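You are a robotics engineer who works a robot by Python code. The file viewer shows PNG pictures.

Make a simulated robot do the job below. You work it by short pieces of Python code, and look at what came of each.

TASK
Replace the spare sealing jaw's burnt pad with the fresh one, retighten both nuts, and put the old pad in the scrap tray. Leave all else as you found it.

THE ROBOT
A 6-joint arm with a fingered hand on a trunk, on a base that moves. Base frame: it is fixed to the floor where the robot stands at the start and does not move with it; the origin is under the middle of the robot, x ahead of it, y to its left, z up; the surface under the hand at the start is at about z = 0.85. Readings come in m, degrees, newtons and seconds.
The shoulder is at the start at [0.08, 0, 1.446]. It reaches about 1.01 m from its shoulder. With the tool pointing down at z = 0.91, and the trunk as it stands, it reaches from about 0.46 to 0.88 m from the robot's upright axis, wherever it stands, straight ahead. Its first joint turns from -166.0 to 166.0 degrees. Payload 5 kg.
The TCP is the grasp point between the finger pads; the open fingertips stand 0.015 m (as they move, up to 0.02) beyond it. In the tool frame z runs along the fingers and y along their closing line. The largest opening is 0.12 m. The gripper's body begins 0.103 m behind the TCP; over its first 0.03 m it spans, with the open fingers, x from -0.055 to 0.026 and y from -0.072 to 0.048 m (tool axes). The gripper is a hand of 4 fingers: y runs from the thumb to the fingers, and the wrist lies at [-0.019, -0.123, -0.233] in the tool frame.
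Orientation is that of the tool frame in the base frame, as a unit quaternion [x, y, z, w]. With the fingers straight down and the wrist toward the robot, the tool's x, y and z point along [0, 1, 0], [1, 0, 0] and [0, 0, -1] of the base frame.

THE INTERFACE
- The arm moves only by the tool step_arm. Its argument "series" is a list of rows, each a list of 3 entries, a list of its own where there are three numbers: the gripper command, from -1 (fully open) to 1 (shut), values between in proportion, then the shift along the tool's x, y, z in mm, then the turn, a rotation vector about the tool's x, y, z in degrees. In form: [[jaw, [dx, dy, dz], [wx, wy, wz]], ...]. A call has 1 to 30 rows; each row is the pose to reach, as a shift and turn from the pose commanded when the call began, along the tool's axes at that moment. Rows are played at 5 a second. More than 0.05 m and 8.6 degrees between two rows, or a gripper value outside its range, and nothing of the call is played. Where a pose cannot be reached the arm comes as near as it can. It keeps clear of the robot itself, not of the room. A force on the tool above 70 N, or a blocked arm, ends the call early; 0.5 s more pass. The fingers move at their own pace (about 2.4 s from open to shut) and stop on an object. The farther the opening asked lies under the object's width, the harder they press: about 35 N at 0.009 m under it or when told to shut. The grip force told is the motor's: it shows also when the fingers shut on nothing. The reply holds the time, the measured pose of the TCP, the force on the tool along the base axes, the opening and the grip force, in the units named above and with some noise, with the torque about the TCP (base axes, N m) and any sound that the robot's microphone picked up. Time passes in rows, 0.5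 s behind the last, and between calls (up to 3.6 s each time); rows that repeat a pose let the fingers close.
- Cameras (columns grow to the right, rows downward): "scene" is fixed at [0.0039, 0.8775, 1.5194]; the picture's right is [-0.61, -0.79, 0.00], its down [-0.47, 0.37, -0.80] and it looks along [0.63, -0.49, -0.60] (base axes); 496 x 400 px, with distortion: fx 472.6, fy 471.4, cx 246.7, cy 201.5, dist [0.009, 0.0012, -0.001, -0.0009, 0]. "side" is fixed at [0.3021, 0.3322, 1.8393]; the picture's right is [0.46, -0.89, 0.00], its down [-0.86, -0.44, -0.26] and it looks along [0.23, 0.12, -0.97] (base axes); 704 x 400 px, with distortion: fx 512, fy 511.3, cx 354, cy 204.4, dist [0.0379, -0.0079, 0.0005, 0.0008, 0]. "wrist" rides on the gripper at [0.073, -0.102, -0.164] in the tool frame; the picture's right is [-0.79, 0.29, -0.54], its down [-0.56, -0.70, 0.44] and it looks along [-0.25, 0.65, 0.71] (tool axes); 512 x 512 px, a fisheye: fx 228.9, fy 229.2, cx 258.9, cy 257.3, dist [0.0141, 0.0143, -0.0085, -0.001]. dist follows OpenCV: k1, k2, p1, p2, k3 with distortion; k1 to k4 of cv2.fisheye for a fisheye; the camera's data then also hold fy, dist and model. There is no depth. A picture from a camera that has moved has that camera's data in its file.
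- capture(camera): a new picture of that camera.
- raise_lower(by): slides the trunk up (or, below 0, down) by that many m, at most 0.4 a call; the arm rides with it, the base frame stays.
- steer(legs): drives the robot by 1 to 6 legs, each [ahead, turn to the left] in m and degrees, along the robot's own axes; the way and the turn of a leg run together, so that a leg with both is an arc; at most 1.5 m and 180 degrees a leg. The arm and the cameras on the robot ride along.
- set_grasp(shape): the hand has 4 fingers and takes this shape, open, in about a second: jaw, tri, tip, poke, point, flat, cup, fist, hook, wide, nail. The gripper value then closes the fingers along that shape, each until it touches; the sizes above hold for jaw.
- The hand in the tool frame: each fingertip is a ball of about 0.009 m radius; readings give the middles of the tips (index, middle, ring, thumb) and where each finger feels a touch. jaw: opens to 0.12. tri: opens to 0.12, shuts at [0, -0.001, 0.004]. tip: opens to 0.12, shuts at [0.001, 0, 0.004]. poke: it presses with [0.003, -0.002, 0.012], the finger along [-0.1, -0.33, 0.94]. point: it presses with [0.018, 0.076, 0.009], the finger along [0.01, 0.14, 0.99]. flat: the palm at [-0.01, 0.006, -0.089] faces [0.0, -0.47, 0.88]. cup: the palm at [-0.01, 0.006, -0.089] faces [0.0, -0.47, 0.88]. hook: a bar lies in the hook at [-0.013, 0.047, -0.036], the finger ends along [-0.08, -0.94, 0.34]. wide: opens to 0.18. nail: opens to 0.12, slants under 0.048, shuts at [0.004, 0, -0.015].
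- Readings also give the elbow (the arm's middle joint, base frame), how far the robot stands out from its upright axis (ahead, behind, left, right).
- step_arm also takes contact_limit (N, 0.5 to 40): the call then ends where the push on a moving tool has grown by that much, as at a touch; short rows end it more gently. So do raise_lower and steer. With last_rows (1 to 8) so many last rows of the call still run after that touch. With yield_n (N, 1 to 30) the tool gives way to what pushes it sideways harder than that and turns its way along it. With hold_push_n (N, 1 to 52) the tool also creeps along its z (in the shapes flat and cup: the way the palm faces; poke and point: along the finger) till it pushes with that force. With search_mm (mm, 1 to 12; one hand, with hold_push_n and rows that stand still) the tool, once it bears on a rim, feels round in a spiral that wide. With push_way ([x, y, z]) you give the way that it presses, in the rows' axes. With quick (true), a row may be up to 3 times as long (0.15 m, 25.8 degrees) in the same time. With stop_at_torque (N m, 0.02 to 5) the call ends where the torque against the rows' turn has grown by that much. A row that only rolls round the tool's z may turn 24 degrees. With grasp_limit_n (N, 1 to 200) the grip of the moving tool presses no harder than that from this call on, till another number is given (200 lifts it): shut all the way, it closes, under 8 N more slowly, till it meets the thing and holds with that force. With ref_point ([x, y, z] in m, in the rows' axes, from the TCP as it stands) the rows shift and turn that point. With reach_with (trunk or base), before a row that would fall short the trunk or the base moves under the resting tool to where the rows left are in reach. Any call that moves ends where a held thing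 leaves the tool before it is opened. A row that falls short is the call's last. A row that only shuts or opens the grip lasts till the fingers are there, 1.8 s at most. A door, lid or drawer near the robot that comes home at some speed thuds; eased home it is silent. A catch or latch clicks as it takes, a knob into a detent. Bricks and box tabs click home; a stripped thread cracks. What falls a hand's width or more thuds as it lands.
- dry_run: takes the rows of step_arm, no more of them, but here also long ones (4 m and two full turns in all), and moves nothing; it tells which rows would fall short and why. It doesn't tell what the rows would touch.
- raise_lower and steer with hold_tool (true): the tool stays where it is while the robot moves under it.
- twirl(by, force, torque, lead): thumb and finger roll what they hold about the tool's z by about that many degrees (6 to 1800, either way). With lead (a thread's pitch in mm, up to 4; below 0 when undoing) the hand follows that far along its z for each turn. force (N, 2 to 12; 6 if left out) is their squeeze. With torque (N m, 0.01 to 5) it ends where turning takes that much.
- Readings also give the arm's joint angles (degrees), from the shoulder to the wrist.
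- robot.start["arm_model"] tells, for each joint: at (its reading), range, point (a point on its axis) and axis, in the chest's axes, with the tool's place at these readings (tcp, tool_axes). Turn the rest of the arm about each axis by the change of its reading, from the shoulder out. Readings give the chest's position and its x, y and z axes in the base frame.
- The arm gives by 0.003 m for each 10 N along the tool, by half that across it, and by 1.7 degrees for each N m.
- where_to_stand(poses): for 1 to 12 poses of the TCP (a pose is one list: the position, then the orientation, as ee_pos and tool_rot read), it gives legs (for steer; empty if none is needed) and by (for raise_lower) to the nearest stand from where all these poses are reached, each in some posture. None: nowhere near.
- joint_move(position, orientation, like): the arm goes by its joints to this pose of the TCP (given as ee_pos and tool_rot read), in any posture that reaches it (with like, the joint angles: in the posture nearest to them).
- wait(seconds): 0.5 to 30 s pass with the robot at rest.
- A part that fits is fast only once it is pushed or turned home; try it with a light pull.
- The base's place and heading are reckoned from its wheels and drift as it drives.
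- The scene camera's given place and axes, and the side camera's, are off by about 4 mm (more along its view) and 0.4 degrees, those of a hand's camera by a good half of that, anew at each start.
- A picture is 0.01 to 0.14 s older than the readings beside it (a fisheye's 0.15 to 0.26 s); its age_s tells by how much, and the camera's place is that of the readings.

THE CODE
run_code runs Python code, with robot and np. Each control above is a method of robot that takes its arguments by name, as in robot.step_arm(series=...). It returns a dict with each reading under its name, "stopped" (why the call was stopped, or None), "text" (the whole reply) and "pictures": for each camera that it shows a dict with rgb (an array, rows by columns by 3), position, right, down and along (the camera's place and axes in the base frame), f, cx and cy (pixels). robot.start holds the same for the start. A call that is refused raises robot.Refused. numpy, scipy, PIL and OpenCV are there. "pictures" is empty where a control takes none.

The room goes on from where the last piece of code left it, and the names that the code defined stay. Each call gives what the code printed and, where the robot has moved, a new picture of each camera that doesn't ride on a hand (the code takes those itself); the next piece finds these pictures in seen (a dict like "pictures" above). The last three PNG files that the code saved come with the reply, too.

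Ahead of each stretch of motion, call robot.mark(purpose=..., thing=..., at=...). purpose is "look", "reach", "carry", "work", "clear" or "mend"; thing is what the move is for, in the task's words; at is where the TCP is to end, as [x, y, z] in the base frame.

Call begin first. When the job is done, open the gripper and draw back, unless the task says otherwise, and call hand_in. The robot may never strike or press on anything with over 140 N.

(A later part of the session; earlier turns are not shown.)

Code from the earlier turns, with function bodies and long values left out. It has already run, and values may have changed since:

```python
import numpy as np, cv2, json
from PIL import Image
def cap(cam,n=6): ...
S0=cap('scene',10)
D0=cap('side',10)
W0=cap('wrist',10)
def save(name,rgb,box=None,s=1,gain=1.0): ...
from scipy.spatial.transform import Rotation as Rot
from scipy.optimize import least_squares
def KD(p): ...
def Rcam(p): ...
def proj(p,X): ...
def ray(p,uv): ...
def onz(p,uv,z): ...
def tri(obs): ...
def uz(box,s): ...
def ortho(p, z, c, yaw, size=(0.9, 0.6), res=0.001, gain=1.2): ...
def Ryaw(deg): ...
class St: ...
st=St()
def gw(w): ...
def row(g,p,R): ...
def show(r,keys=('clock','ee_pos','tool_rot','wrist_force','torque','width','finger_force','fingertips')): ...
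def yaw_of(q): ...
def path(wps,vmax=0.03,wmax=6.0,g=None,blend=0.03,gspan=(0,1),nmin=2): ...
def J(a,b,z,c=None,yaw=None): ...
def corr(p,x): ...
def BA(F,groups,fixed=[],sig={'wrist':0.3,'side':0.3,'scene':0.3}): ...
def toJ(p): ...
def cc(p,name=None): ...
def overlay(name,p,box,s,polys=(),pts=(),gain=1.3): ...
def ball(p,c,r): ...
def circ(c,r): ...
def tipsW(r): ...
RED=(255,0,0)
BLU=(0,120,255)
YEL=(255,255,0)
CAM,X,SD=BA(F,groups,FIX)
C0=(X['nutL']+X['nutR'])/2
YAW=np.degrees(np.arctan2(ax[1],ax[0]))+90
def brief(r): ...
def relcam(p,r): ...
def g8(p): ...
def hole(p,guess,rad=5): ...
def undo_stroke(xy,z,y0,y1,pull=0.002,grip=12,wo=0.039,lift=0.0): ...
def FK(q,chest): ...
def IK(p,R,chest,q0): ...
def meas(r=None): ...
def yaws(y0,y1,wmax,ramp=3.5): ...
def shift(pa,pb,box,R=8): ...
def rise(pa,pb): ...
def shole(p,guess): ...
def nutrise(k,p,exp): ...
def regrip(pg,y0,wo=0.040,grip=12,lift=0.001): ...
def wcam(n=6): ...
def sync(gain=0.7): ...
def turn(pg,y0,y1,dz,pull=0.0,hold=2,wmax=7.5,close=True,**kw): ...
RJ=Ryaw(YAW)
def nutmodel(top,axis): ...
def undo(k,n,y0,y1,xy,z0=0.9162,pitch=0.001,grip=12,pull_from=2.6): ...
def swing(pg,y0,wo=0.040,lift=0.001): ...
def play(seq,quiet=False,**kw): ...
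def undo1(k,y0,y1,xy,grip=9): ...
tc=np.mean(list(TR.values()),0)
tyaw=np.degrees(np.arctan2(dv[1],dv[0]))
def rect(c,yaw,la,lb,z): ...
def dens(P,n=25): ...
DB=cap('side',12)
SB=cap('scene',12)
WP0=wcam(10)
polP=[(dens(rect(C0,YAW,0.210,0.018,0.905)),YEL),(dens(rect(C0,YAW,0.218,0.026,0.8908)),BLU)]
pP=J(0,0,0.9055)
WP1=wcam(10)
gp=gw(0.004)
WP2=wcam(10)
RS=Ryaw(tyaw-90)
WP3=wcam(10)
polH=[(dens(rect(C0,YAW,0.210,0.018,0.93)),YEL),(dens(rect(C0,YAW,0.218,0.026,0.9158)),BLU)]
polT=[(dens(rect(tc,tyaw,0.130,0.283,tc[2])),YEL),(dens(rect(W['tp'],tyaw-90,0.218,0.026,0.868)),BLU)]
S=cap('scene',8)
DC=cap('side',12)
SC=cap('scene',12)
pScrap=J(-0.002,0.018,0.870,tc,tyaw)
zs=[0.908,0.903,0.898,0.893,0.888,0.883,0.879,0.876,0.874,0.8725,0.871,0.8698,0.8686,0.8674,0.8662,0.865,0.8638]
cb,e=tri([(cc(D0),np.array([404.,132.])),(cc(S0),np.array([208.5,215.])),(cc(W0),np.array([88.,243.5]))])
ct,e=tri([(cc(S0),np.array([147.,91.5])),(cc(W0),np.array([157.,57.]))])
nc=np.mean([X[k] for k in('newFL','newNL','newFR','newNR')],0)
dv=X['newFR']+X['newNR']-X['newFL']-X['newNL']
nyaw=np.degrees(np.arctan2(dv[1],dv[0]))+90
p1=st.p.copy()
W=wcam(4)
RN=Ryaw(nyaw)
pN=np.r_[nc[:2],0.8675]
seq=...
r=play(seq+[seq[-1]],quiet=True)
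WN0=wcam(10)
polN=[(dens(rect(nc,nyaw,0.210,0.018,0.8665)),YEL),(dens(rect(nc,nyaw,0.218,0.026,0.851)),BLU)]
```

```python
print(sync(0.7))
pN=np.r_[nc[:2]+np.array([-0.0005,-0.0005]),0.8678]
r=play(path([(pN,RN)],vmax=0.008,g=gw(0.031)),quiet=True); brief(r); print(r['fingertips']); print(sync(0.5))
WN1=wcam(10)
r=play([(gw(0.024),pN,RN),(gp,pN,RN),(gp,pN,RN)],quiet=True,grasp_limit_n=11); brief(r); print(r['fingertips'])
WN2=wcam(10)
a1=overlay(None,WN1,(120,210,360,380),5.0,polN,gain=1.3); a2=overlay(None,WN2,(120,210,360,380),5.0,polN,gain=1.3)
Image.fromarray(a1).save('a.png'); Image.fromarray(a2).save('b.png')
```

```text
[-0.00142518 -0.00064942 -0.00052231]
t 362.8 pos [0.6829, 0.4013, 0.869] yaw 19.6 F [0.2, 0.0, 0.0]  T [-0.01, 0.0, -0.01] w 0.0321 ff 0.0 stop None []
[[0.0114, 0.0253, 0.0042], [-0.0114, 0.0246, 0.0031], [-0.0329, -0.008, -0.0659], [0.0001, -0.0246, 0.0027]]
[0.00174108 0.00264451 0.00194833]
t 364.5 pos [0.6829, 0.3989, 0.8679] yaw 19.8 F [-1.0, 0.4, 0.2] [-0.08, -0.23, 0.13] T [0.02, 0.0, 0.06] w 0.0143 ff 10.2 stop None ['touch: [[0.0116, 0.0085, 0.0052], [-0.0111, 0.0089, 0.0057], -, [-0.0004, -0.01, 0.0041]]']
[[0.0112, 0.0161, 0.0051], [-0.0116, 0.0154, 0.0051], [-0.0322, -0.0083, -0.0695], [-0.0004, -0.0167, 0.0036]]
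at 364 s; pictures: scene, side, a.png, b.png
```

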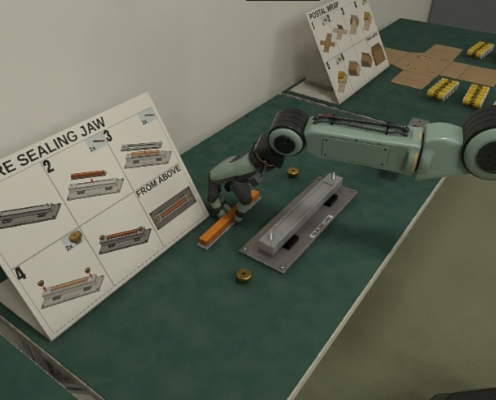

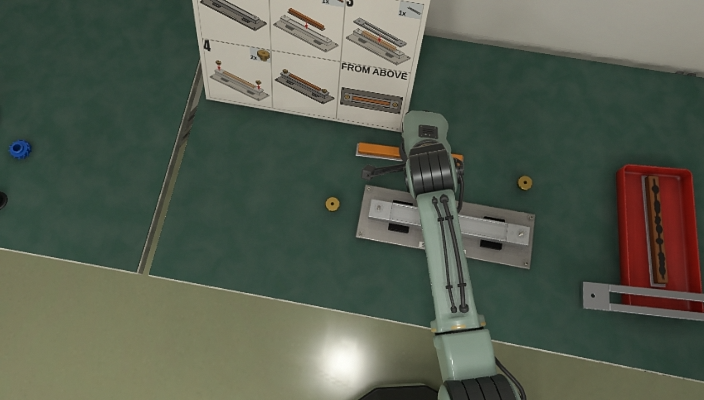

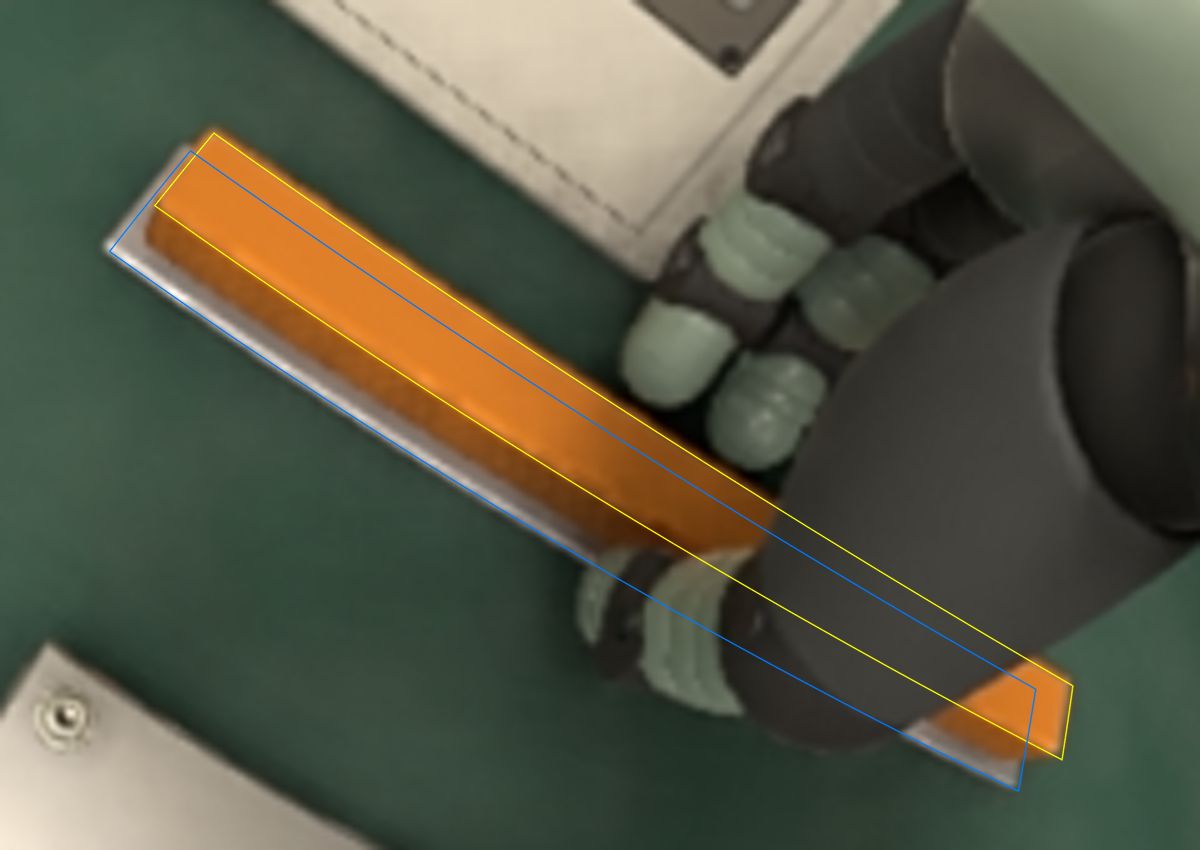

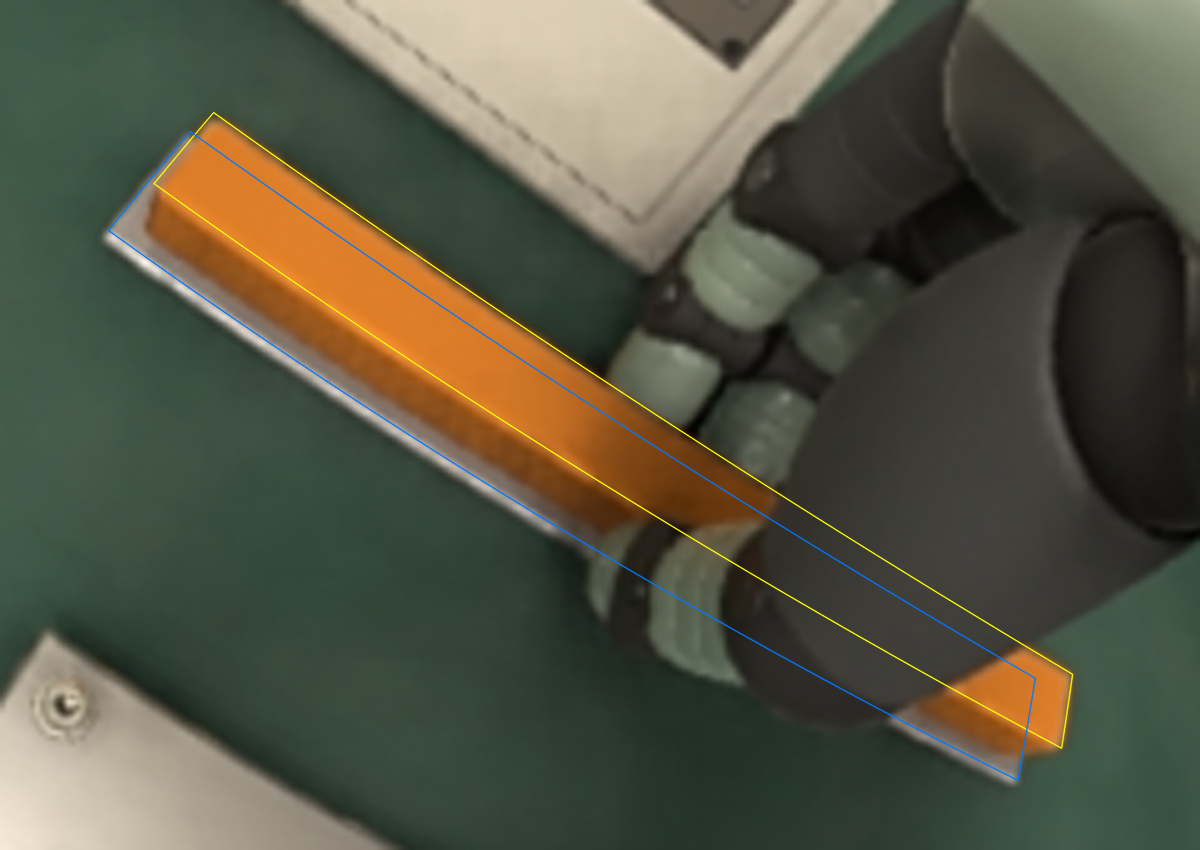

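```python
robot.mark(purpose='carry',thing='fresh pad (into the jaw)',at=list(J(0,0,0.9065)))
p0=st.p.copy()
seq=path([(np.r_[p0[:2],0.948],RN),(J(0,0,0.948),RJ),(J(0,0,0.9165),RJ)],vmax=0.022,wmax=8,g=gp,blend=0.025)
print(len(seq)); r=play(seq+[seq[-1]]*2,quiet=True); brief(r); print(r['fingertips']); print(sync(0.5))
WQ0=wcam(12); DQ0=cap('side',12); SQ0=cap('scene',12); DQ0['name']='side'; SQ0['name']='scene'
polH=[(dens(rect(C0,YAW,0.210,0.018,0.915)),YEL),(dens(rect(C0,YAW,0.218,0.026,0.8995)),BLU),(dens(rect(C0,YAW,0.220,0.028,0.8908)),RED),(dens(rect(C0,YAW,0.302,0.035,0.8908)),RED)]
overlay('b.png',WQ0,(70,170,390,420),4.0,polH,pts=[(X[k],RED) for k in X if k[:2] in('sc','pl')],gain=1.2);
overlay('a.png',cc(DQ0),(350,175,550,280),7,polH,gain=1.2);
```

```text
16
t 368.2 pos [0.5812, 0.2719, 0.9158] yaw 16.5 F [-0.9, 0.4, -1.4] [0.23, 0.04, -1.32] T [-0.04, 0.02, 0.0] w 0.014 ff 11.2 stop None ['touch: [[0.0112, 0.0091, 0.0044], [-0.0121, 0.0082, 0.0046], -, [0.0001, -0.0103, 0.0038]]']
[[0.0114, 0.0162, 0.0031], [-0.0111, 0.0152, 0.0053], [-0.0331, -0.0048, -0.0781], [-0.0004, -0.0167, 0.0036]]
[ 0.00046313 -0.00037214 -0.00012819]
at 368 s; pictures: scene, side, b.png, a.png
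```

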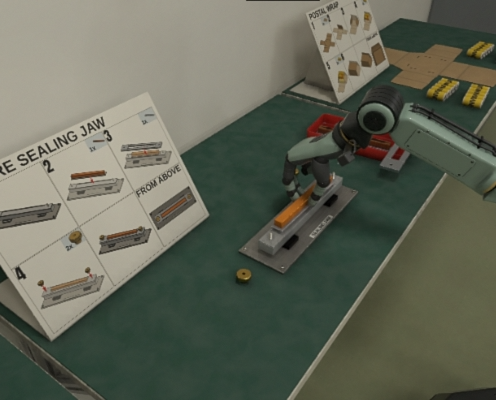

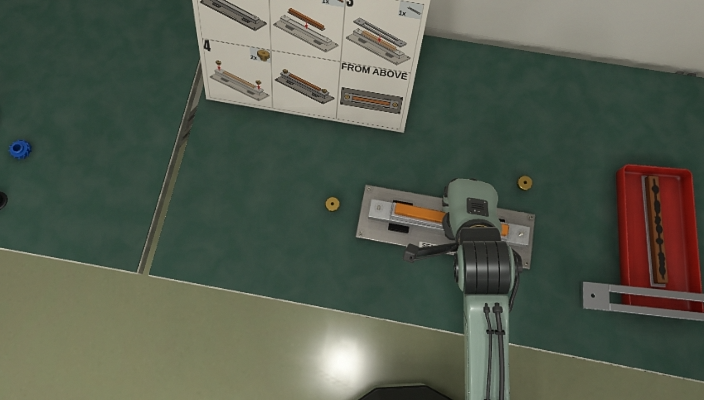

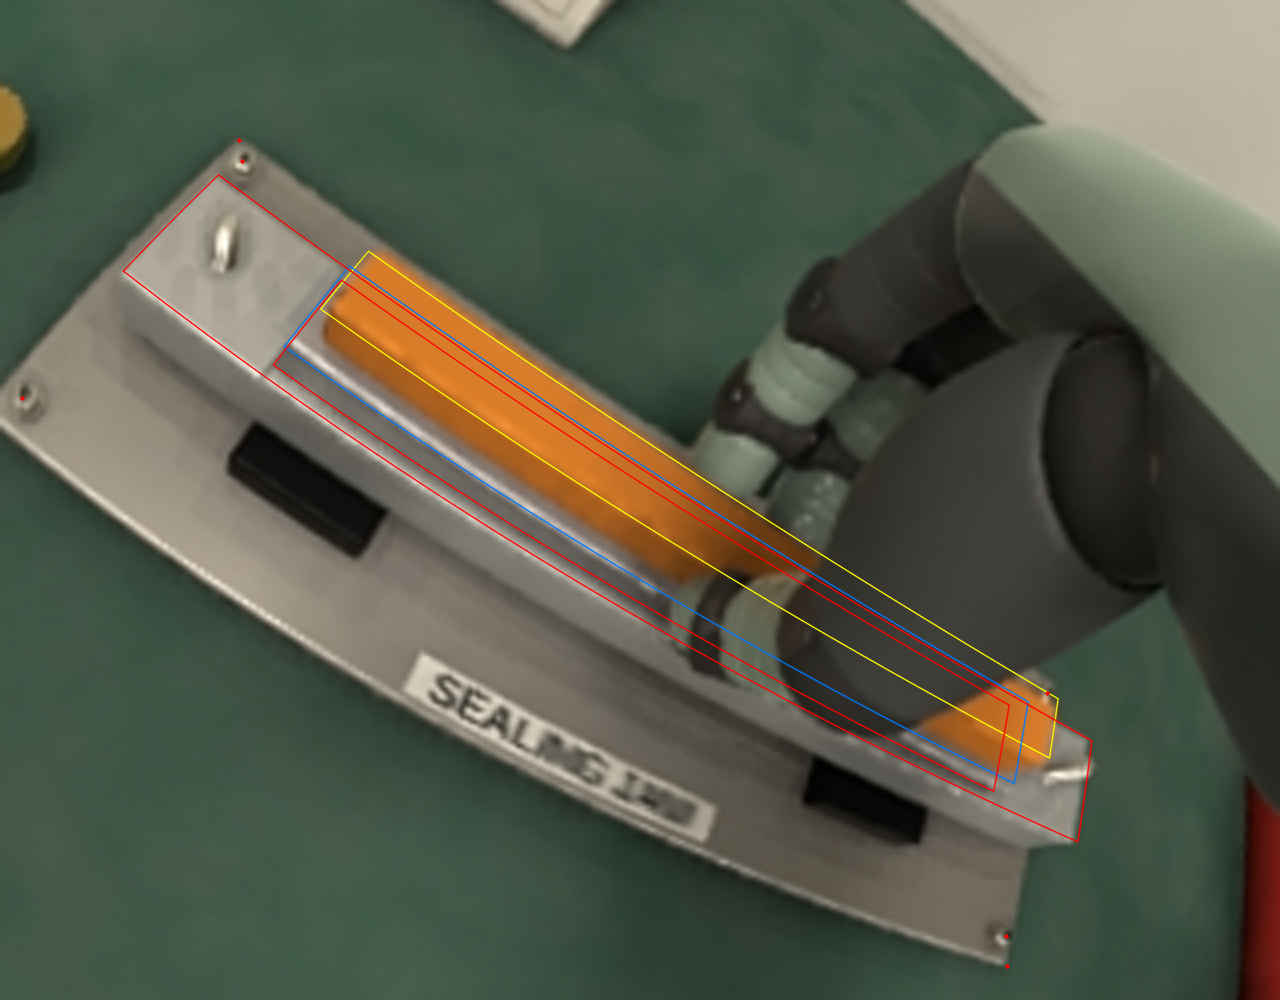

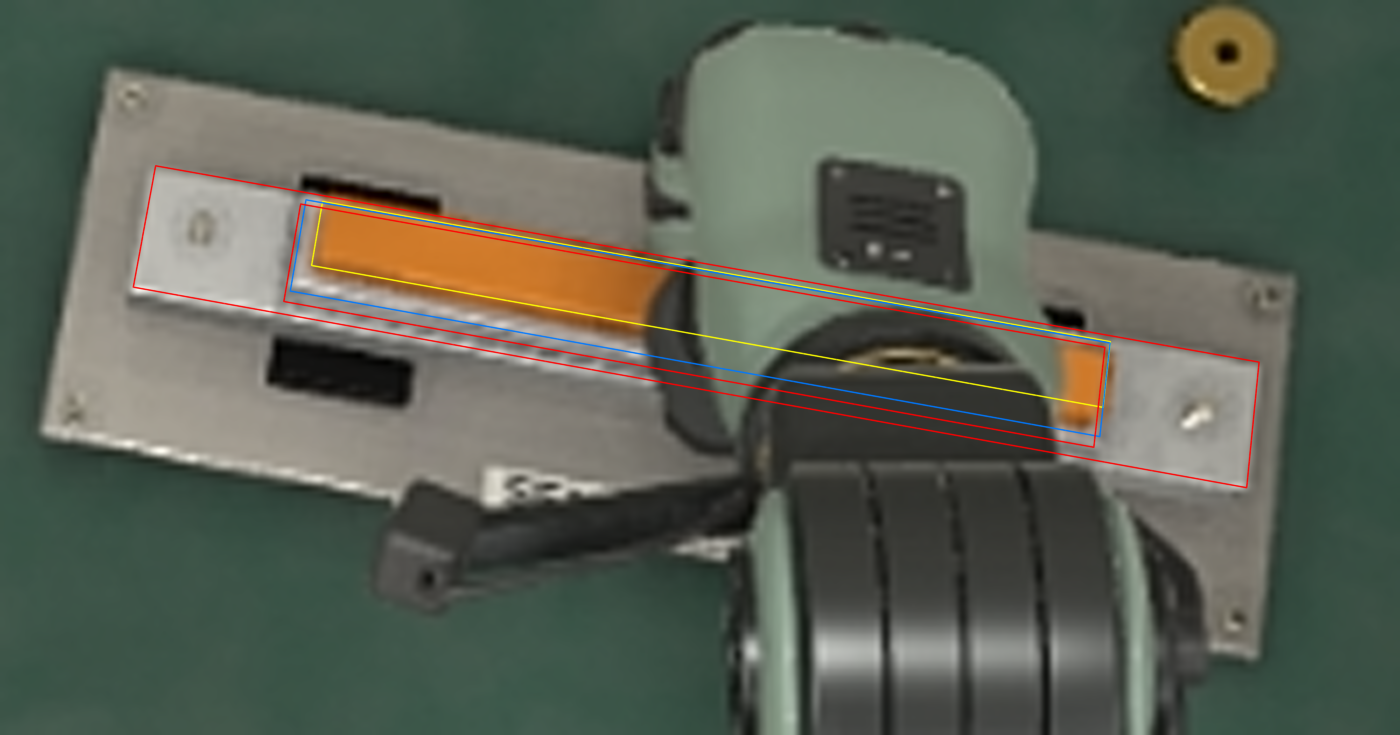

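```python
from scipy.ndimage import map_coordinates
def samp(img,uv): return map_coordinates(img,[uv[:,1],uv[:,0]],order=1,mode='nearest')
def gimg(p,s=0.7): return cv2.GaussianBlur(g8(p),(0,0),s)
def match(ref,cur,Xc,half=0.007,R=4,gi=None):
    A,B=gi
    a=np.linspace(-half,half,15); aa,bb=np.meshgrid(a,a); G=Xc+np.c_[aa.ravel(),bb.ravel(),0*aa.ravel()]
    ta=samp(A,proj(ref,G)); uv=proj(cur,G); ta=(ta-ta.mean())/(ta.std()+1e-6)
    def sc(dx):
        tb=samp(B,uv+dx); return ((tb-tb.mean())/(tb.std()+1e-6)*ta).mean()
    best=max(((sc(np.array([x,y],float)),x,y) for x in range(-R,R+1) for y in range(-R,R+1)))
    from scipy.optimize import minimize
    o=minimize(lambda x:-sc(x),[best[1],best[2]],method='Nelder-Mead',options=dict(xatol=0.01,fatol=1e-5,initial_simplex=np.array([[0,0],[.5,0],[0,.5]])+best[1:]))
    return proj(cur,Xc)[0]+o.x,-o.fun
def pnp(cam,P3,UV,sp=0.0012,sr=0.15,sig=0.25):
    f=lambda x: np.r_[((proj(corr(cam,x),P3)-UV)/sig).ravel(),x[:3]/sp,x[3:]/np.radians(sr)]
    o=least_squares(f,np.zeros(6),loss='soft_l1',x_scale=0.001); return corr(cam,o.x),o.x,np.round(proj(corr(cam,o.x),P3)-UV,2)
# reference: WP1 refined on the BA points
wp=uz((70,150),4)
STAT={k:X[k] for k in('scrFL','scrNL','scrNR','plFL','plNR')}
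STAT.update({'jawNL':J(-0.151,-0.0175,0.8908),'jawFL':J(-0.151,0.0175,0.8908),'jawNR':J(0.151,-0.0175,0.8908),'jawFR':J(0.151,0.0175,0.8908),
 'lab1':J(-0.042,-0.045,0.8538),'lab2':J(-0.02,-0.045,0.8538),'lab3':J(0.0,-0.045,0.8538),'lab4':J(0.044,-0.045,0.8538),
 'blk1':J(-0.109,-0.029,0.858),'blk2':J(-0.071,-0.029,0.858),'blk3':J(0.071,-0.029,0.858),'blk4':J(0.109,-0.029,0.858)})
def register(ref,cur,keys=None,verbose=True,thr=0.85):
    gi=(gimg(ref),gimg(cur)); P3=[];UV=[];ks=[]
    for k in keys or STAT:
        uv,c=match(ref,cur,STAT[k],gi=gi)
        if c>thr: P3.append(STAT[k]);UV.append(uv);ks.append(k)
    c2,x,e=pnp(cur,np.array(P3),np.array(UV))
    if verbose: print('reg n',len(ks),'shift mm',np.round(Rcam(cur).T@x[:3]*1000,2),'rot',np.round(np.degrees(x[3:]),2),'rms',np.round(np.sqrt((e**2).mean()),2))
    return c2
overlay('a.png',WP1,(60,170,390,420),4.0,polP,pts=[(v,RED) for v in STAT.values()],gain=1.2)
WQ0r=register(WP1,WQ0); WP0r=register(WP1,WP0); WP2r=register(WP1,WP2)
def padbox(x,dims=(0.210,0.018,0.0142)):
    """x: a,b,z(top),yaw,pitch,roll about the jaw's axes"""
    y=np.radians(YAW); A=np.array([[np.sin(y),-np.cos(y),0],[np.cos(y),np.sin(y),0],[0,0,1]]).T
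    Rr=A@Rot.from_rotvec(np.radians([x[5],x[4],x[3]])).as_matrix(); c=J(x[0],x[1],x[2])
    return lambda L: c+np.atleast_2d(L)@Rr.T
def orange(p):
    a=np.asarray(p['rgb'],np.float32); return (a[...,0]-a[...,2])
def sil_pts(cam,x,dims):
    T_=padbox(x); hx,hy,hz=dims[0]/2,dims[1]/2,dims[2]
    cen=T_([0,0,-hz/2])[0]; Rr=np.array([T_([1,0,0])[0]-T_([0,0,0])[0],T_([0,1,0])[0]-T_([0,0,0])[0],T_([0,0,1])[0]-T_([0,0,0])[0]])
    v=Rr@(cam['position']-cen); half=np.array([hx,hy,hz/2]); vis=lambda ax_,sg: sg*v[ax_]>half[ax_]
    out=[]
    for e in range(3):
        o1,o2=[i for i in range(3) if i!=e]
        for s1 in(-1,1):
            for s2 in(-1,1):
                if vis(o1,s1)!=vis(o2,s2):
                    n=40 if e==0 else 6
                    for t in np.linspace(-1,1,n+2)[1:-1]*(0.97 if e==0 else 0.85):
                        L=np.zeros(3); L[e]=t*half[e]; L[o1]=s1*half[o1]; L[o2]=s2*half[o2]; L[2]-=hz/2
                        dl=np.zeros(3); dl[e]=0.001; inn=np.zeros(3); inn[o1]=-s1*0.001; inn[o2]=-s2*0.001
                        out.append((L,dl,inn))
    return out
def edge_obs(cam,x,dims,R=3.0):
    O=orange(cam); T_=padbox(x); obs=[]; a=np.asarray(cam['rgb'],np.float32)
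    for L,dl,inn in sil_pts(cam,x,dims):
        u=proj(cam,T_([L,L+dl,L+inn])); t=u[1]-u[0]; t/=np.linalg.norm(t); n=np.array([-t[1],t[0]])
        if n@(u[2]-u[0])>0: n=-n
        s_=np.arange(-R,R+.01,0.1); pr=samp(O,u[0]+s_[:,None]*n)
        g=-np.gradient(cv2.GaussianBlur(pr[None],(0,0),3)[0]); i=g.argmax()
        if i<8 or i>len(s_)-9: continue
        lo,hi=max(0,i-15),min(len(s_)-1,i+15)
        if pr[lo]-pr[hi]<25 or pr[lo]<40 or pr[hi]>0.5*pr[lo]: continue
        w_=np.clip(g[lo:hi+1],0,None)**2; s0=(w_*s_[lo:hi+1]).sum()/w_.sum()
        obs.append((L,u[0]+s0*n,n))
    return obs
def fitpad(cams,x0,dims=(0.210,0.018,0.0142),it=4,prior=None,verbose=True):
    x=np.array(x0,float)
    for k in range(it):
        obs=[edge_obs(c,x,dims,R=4.0 if k==0 else 3.0) for c in cams]
        def f(x):
            T_=padbox(x); out=[]
            for c,ob in zip(cams,obs):
                if not ob: continue
                L=np.array([o[0] for o in ob]); U=np.array([o[1] for o in ob]); N=np.array([o[2] for o in ob])
                out+=list(((proj(c,T_(L))-U)*N).sum(1)/0.2)
            if prior is not None: out+=list((x-prior[0])/prior[1])
            return np.array(out)
        o=least_squares(f,x,loss='cauchy',x_scale=[.001,.001,.001,.5,.5,2]); x=o.x
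    if verbose: print('n',[len(ob) for ob in obs],'a,b,z mm',np.round(x[:3]*1000,2),'yaw,pitch,roll',np.round(x[3:],2),'med res px',np.round(np.median(np.abs(o.fun))*0.2,2))
    return x,obs
x00=np.array([0,0,0.905,0,0,0.])
flat=(x00,np.array([1,1,1e-5,100,1e-3,1e-3]))
print('old, each camera, flat prior')
for nm,c in (('WP1',WP1),('WP0',WP0r),('side',cc(DB)),('scene',cc(SB))): print(nm,end=' '); fitpad([c],x00,prior=flat)
print('old, all'); xo,_=fitpad([WP1,cc(DB),cc(SB)],x00)
print('new'); xn,obs=fitpad([WQ0r,cc(DQ0),cc(SQ0)],[0,0,0.915,0,0,0])
print('new wrist only'); fitpad([WQ0r],xn); print('old wrist only'); fitpad([WP1],x00);
```

```text
reg n 16 shift mm [-0.24 -0.02  0.3 ] rot [-0.06 -0.05  0.07] rms 0.25
reg n 16 shift mm [ 0.89  0.66 -0.51] rot [-0.05 -0.08 -0.01] rms 0.39
reg n 17 shift mm [0.69 0.36 0.04] rot [ 0.05 -0.05  0.04] rms 0.1
old, each camera, flat prior
WP1 n [53] a,b,z mm [2.80e-01 1.16e+00 9.05e+02] yaw,pitch,roll [ 0.44  0.   -0.  ] med res px 0.13
WP0 n [53] a,b,z mm [4.20e-01 9.60e-01 9.05e+02] yaw,pitch,roll [ 0.43  0.   -0.  ] med res px 0.09
side n [83] a,b,z mm [5.20e-01 4.30e-01 9.05e+02] yaw,pitch,roll [0.18 0.   0.  ] med res px 0.09
scene n [67] a,b,z mm [  2.31   2.08 905.  ] yaw,pitch,roll [ 0.41  0.   -0.  ] med res px 0.07
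old, all
n [53, 83, 65] a,b,z mm [7.3000e-01 4.5000e-01 9.0604e+02] yaw,pitch,roll [0.85 0.81 0.88] med res px 0.23
new
n [76, 62, 70] a,b,z mm [1.040e+00 7.100e-01 9.144e+02] yaw,pitch,roll [-0.9   0.53 -2.43] med res px 0.16
new wrist only
n [76] a,b,z mm [  1.45   0.98 914.54] yaw,pitch,roll [-0.62  0.99 -5.82] med res px 0.08
old wrist only
n [53] a,b,z mm [5.3000e-01 1.3200e+00 9.0519e+02] yaw,pitch,roll [ 0.61  0.42 -2.69] med res px 0.11
at 368 s; pictures: a.png
```

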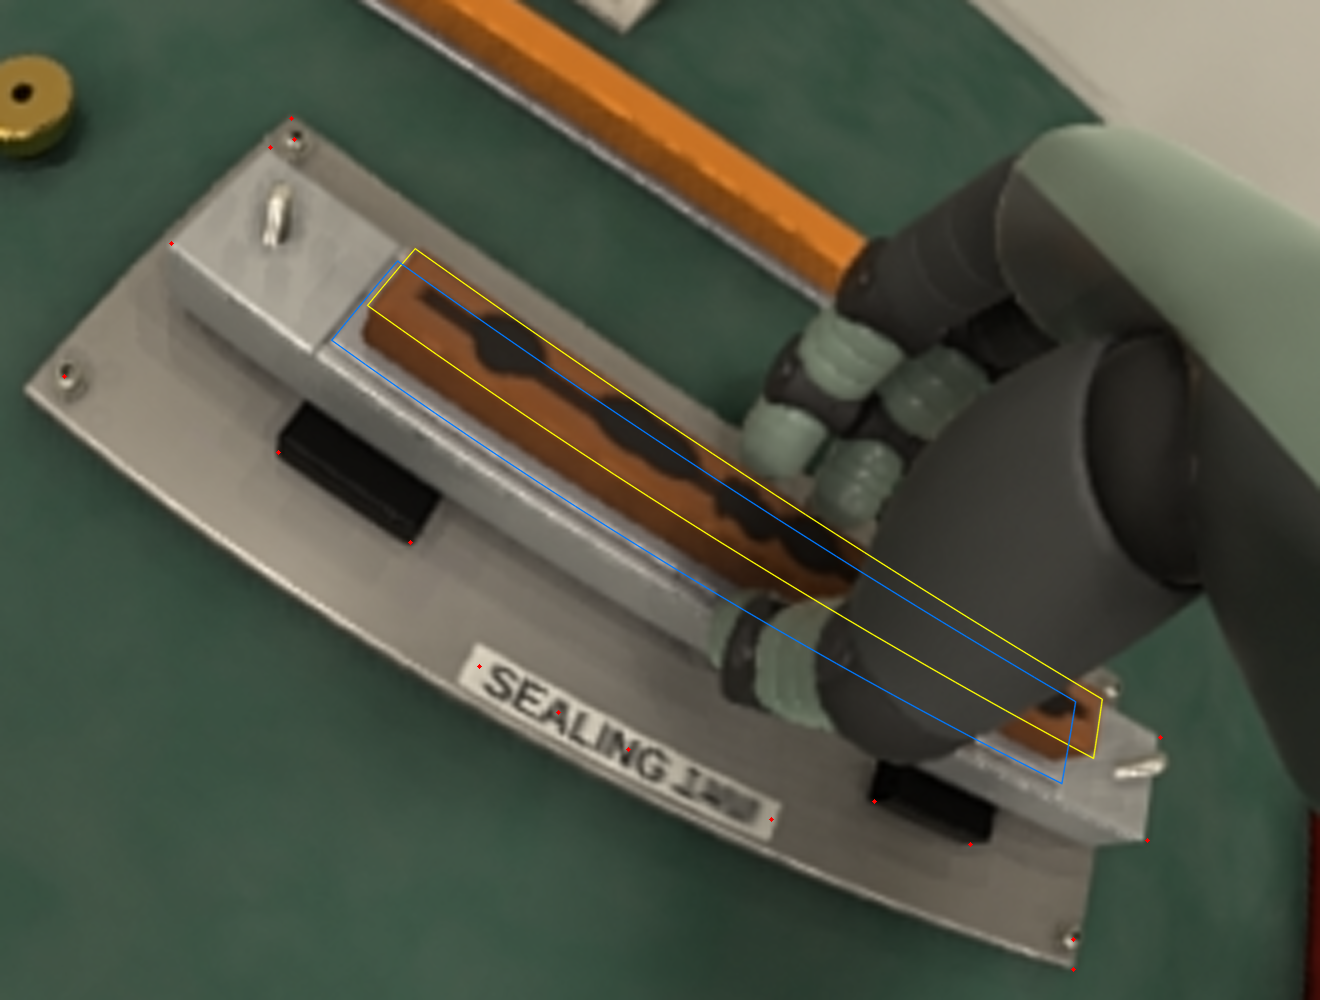

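```python
np.set_printoptions(suppress=True,precision=4,linewidth=160)
def objT(x):
    T_=padbox(x); c=T_([0,0,0])[0]; return c,np.array([T_([1,0,0])[0]-c,T_([0,1,0])[0]-c,T_([0,0,1])[0]-c]).T
def tool_for(xcur,xtgt):
    c0,R0=objT(xcur); c1,R1=objT(xtgt); D=R1@R0.T
    return c1+D@(st.p-c0), D@st.R
xcur=np.array([0.0012,0.0008,0.9144,-0.85,0.45,-3.0]); xt=np.array([0.0004,0.0004,0.9103,0.15,0,0])
p1,R1=tool_for(xcur,xt); print(p1,np.degrees(Rot.from_matrix(RJ.T@R1).as_rotvec()))
seq=path([(p1,R1)],vmax=0.002,wmax=1.5,g=gp)
r=play(seq+[seq[-1]]*2,quiet=True,contact_limit=3); brief(r)
def look3():
    W=wcam(12); D=cap('side',12); S=cap('scene',12); D['name']='side'; S['name']='scene'
    return register(WP1,W),cc(D),cc(S)
WQ1,DQ1,SQ1=look3()
xn,obs=fitpad([WQ1,DQ1,SQ1],xt); fitpad([WQ1],xn)
def padpol(x):
    T_=padbox(x); rc=lambda la,lb,z: dens(T_(np.array([[sa_*la/2,sb_*lb/2,z] for sa_,sb_ in [(-1,-1),(1,-1),(1,1),(-1,1),(-1,-1)]])))
    return [(rc(.21,.018,0),YEL),(rc(.218,.026,-0.0145),BLU)]
REC=[(dens(rect(C0,YAW,0.220,0.028,0.8908)),RED)]
a1=overlay(None,WQ1,(120,220,200,290),9,padpol(xn)+REC,gain=1.2); a2=overlay(None,WQ1,(280,325,360,395),9,padpol(xn)+REC,gain=1.2)
b1=overlay(None,WQ1,(120,220,200,290),9,gain=1.2); b2=overlay(None,WQ1,(280,325,360,395),9,gain=1.2)
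Image.fromarray(np.vstack([np.hstack([a1,a2]),np.hstack([b1,b2])])).save('b.png')
```

```text
[0.5802 0.2735 0.9123] [-2.9013 -0.5619 -0.9639]
t 369.4 pos [0.5821, 0.2726, 0.9119] yaw 17.5 F [0.0, -0.9, -2.2] [0.11, -0.02, -1.23] T [-0.02, 0.01, 0.03] w 0.014 ff 10.9 stop None ['touch: [[0.0107, 0.0087, 0.0038], [-0.0122, 0.009, 0.0048], -, [0.0003, -0.0094, 0.0042]]']
reg n 17 shift mm [-0.29  0.53  0.55] rot [0.09 0.03 0.04] rms 0.17
n [76, 64, 66] a,b,z mm [  0.76   0.79 909.87] yaw,pitch,roll [0.02 0.45 2.36] med res px 0.17
n [76] a,b,z mm [  1.06   1.45 909.99] yaw,pitch,roll [ 0.34  0.92 -3.87] med res px 0.1
at 369 s; pictures: scene, side, b.png
```

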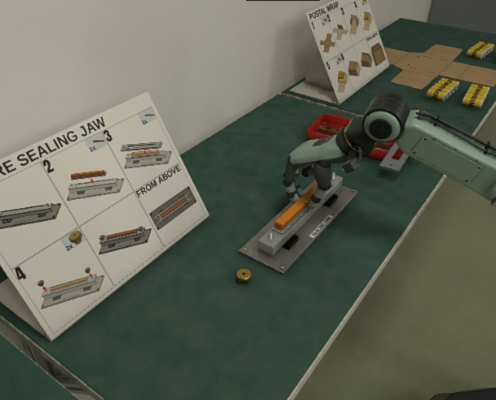

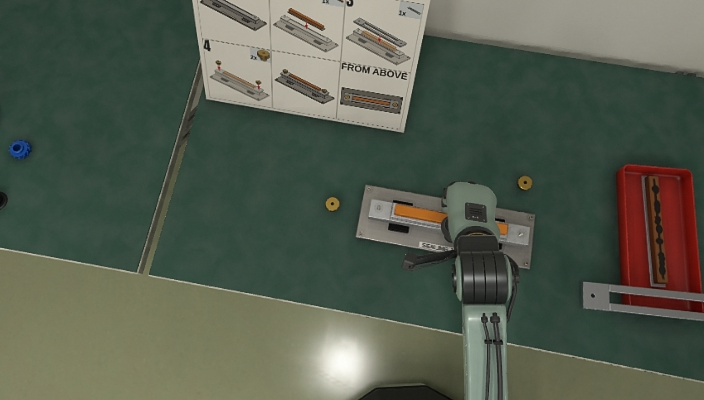

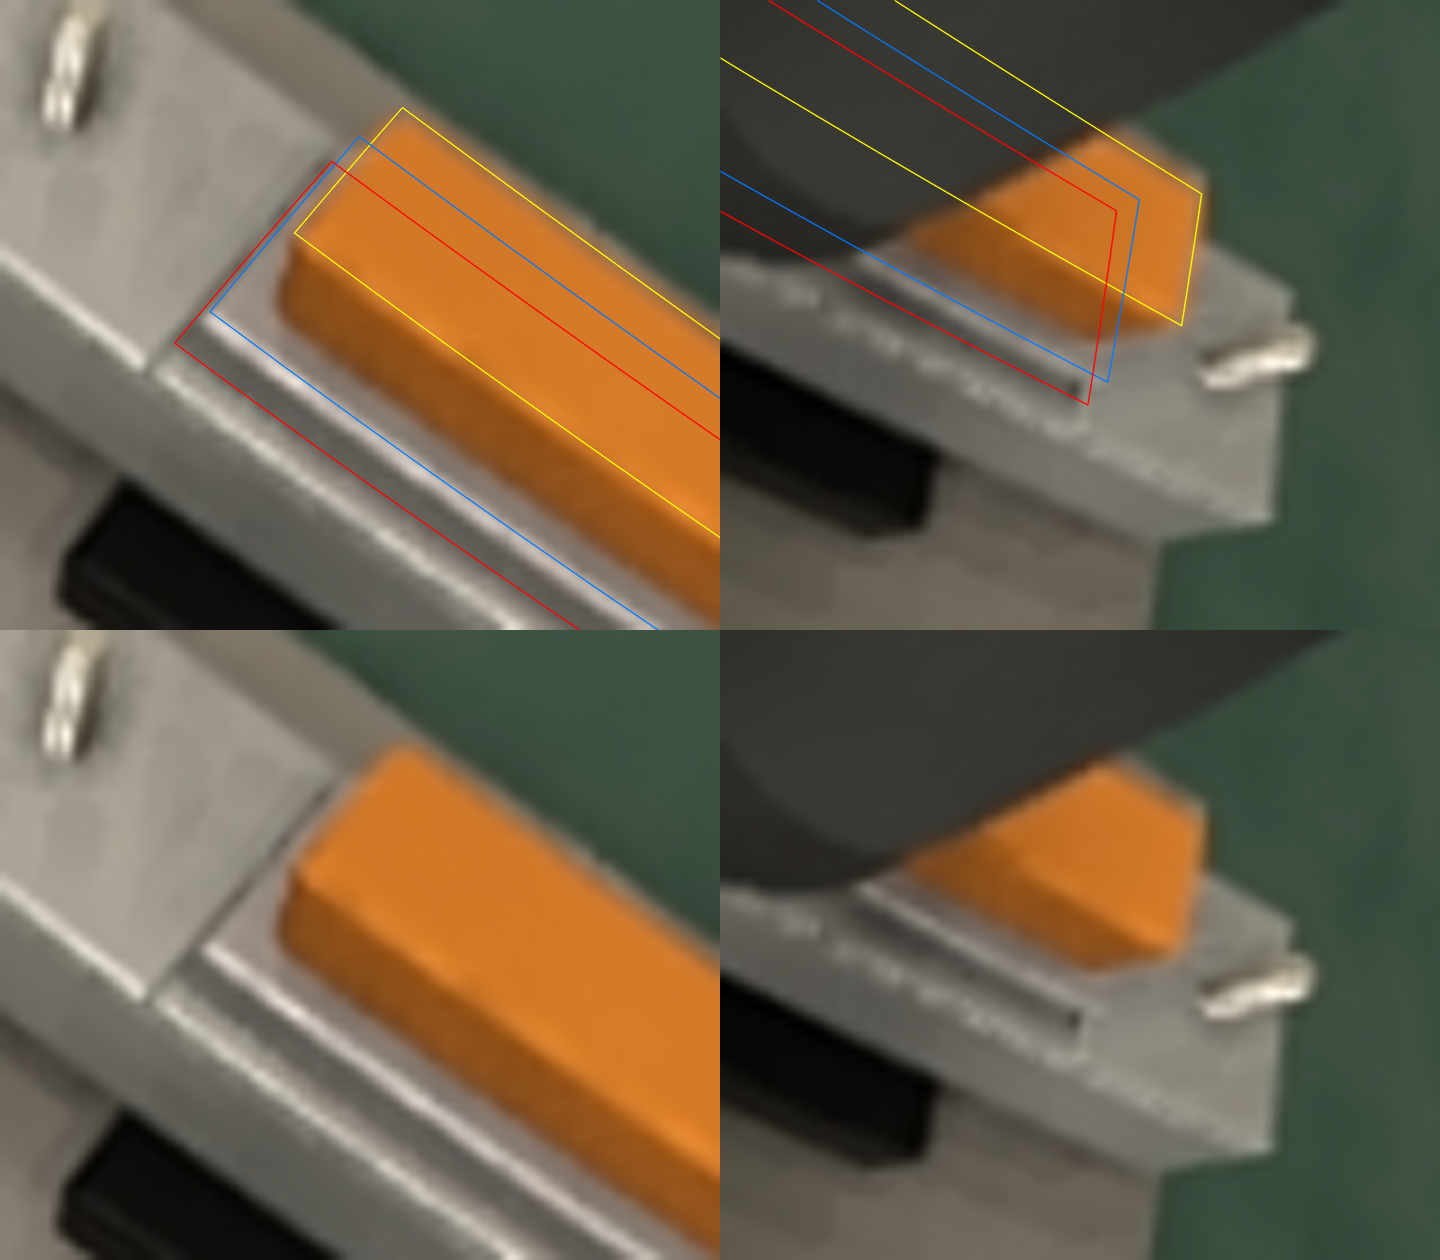

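```python
d_ab=J(-0.0003,-0.0002,0)-J(0,0,0); p0=st.p.copy()+d_ab; R0=st.R.copy()
seq=[(gp,p0-[0,0,dz],R0) for dz in np.arange(1,9.1,0.9)*0.001]
r=play(seq,quiet=True,contact_limit=4); brief(r)
WQ2,DQ2,SQ2=look3()
xn,obs=fitpad([WQ2,DQ2,SQ2],[0.0005,0.0005,0.9055,0,0,0]); fitpad([WQ2],xn)
def cmp(name,cams):
    rows=[np.hstack([overlay(None,c,(120,220,200,290),9,gain=1.2),overlay(None,c,(280,325,360,395),9,gain=1.2)]) for c in cams]
    Image.fromarray(np.vstack(rows)).save(name)
cmp('b.png',[WQ2,WP1])
```

```text
t 371.4 pos [0.5799, 0.2723, 0.9093] yaw 17.5 F [-0.3, -0.4, 0.7]  T [0.02, 0.01, 0.0] w 0.014 ff 10.8 stop stopped in row 7: the force on the tool changed by as much as was asked; the commanded pose now lies on the row's line, as far along as the tool got ['touch: [[0.0104, 0.0091, 0.0045], [-0.0125, 0.0083, 0.0048], -, [0.0001, -0.0103, 0.0032]]', "stopped in row 7: the force on the tool changed by as much as was asked; the commanded pose now lies on the row's line, as far along as the tool got"]
reg n 17 shift mm [0.65 0.47 0.62] rot [0.07 0.03 0.  ] rms 0.17
n [75, 64, 66] a,b,z mm [  0.58  -0.91 907.65] yaw,pitch,roll [0.13 0.94 5.35] med res px 0.11
n [76] a,b,z mm [  0.44   0.69 906.64] yaw,pitch,roll [-0.16  0.47 -1.67] med res px 0.07
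at 371 s; pictures: scene, side, b.png
```

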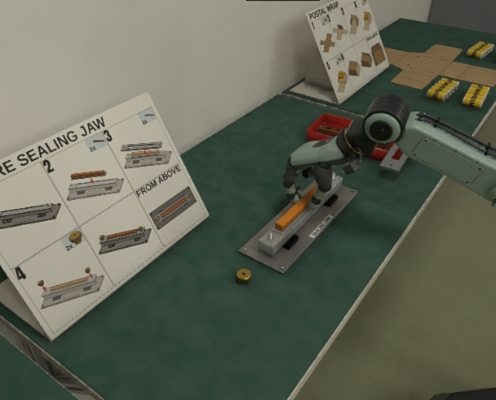

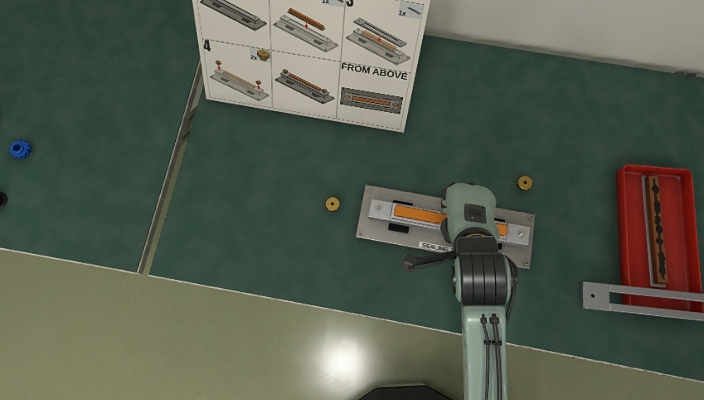

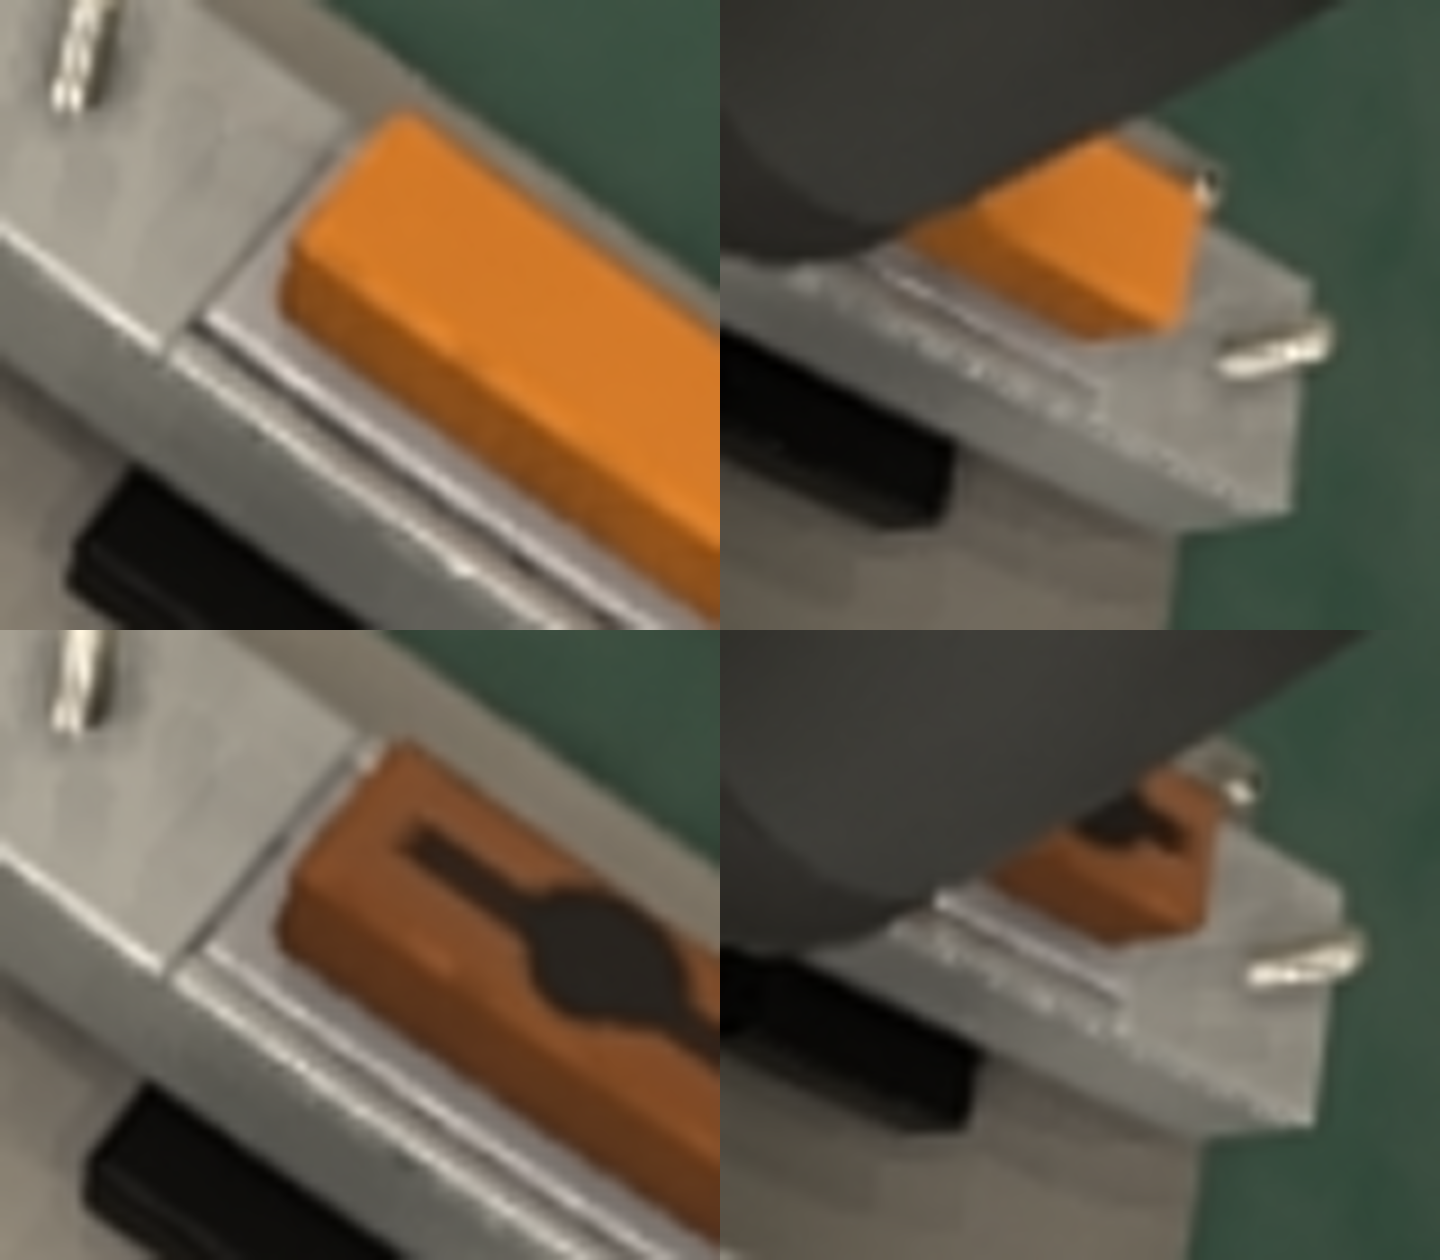

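```python
robot.mark(purpose='work',thing='fresh pad (seat it in the recess)',at=list(J(0,0,0.9068)))
p0=st.p.copy(); R0=st.R.copy(); eb=J(0,1,0)-J(0,0,0); ea=J(1,0,0)-J(0,0,0)
Rz=lambda dg: Rot.from_rotvec([0,0,np.radians(dg)]).as_matrix()
seq=[(gp,p0+eb*db_*0.001-[0,0,dz*0.001],Rz(dy)@R0) for db_,dz,dy in [(-0.4,0.2,0.1),(-0.8,0.5,0.25),(-1.1,1.0,0.35),(-1.1,1.7,0.35),(-0.9,2.4,0.3),(-0.8,3.0,0.3),(-0.8,3.0,0.3),(-0.8,3.0,0.3)]]
r=play(seq,quiet=True,contact_limit=9); brief(r)
WQ3,DQ3,SQ3=look3()
xn,obs=fitpad([WQ3,DQ3,SQ3],[0.0005,0.0005,0.9055,0,0,0]); fitpad([WQ3],xn)
cmp('b.png',[WQ3,WP1])
save('a.png',np.hstack([SQ3['rgb'][200:255,255:315],SB['rgb'][200:255,255:315]]),None,11,1.4)
```

```text
t 373.1 pos [0.5799, 0.2741, 0.9076] yaw 18.1 F [1.0, -0.4, 3.2] [1.1, -0.45, 3.21] T [-0.03, 0.08, 0.04] w 0.0145 ff 10.9 stop None ['touch: [[0.011, 0.0107, 0.004], [-0.0113, 0.0088, 0.0036], -, [0.0, -0.0103, 0.0042]]']
reg n 17 shift mm [ 0.1  -0.19 -0.38] rot [ 0.11  0.09 -0.03] rms 0.21
n [75, 64, 65] a,b,z mm [  0.09  -0.54 906.17] yaw,pitch,roll [0.54 0.84 2.08] med res px 0.12
n [76] a,b,z mm [  0.14   0.34 905.94] yaw,pitch,roll [ 0.68  1.   -3.94] med res px 0.06
at 373 s; pictures: scene, side, b.png, a.png
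```

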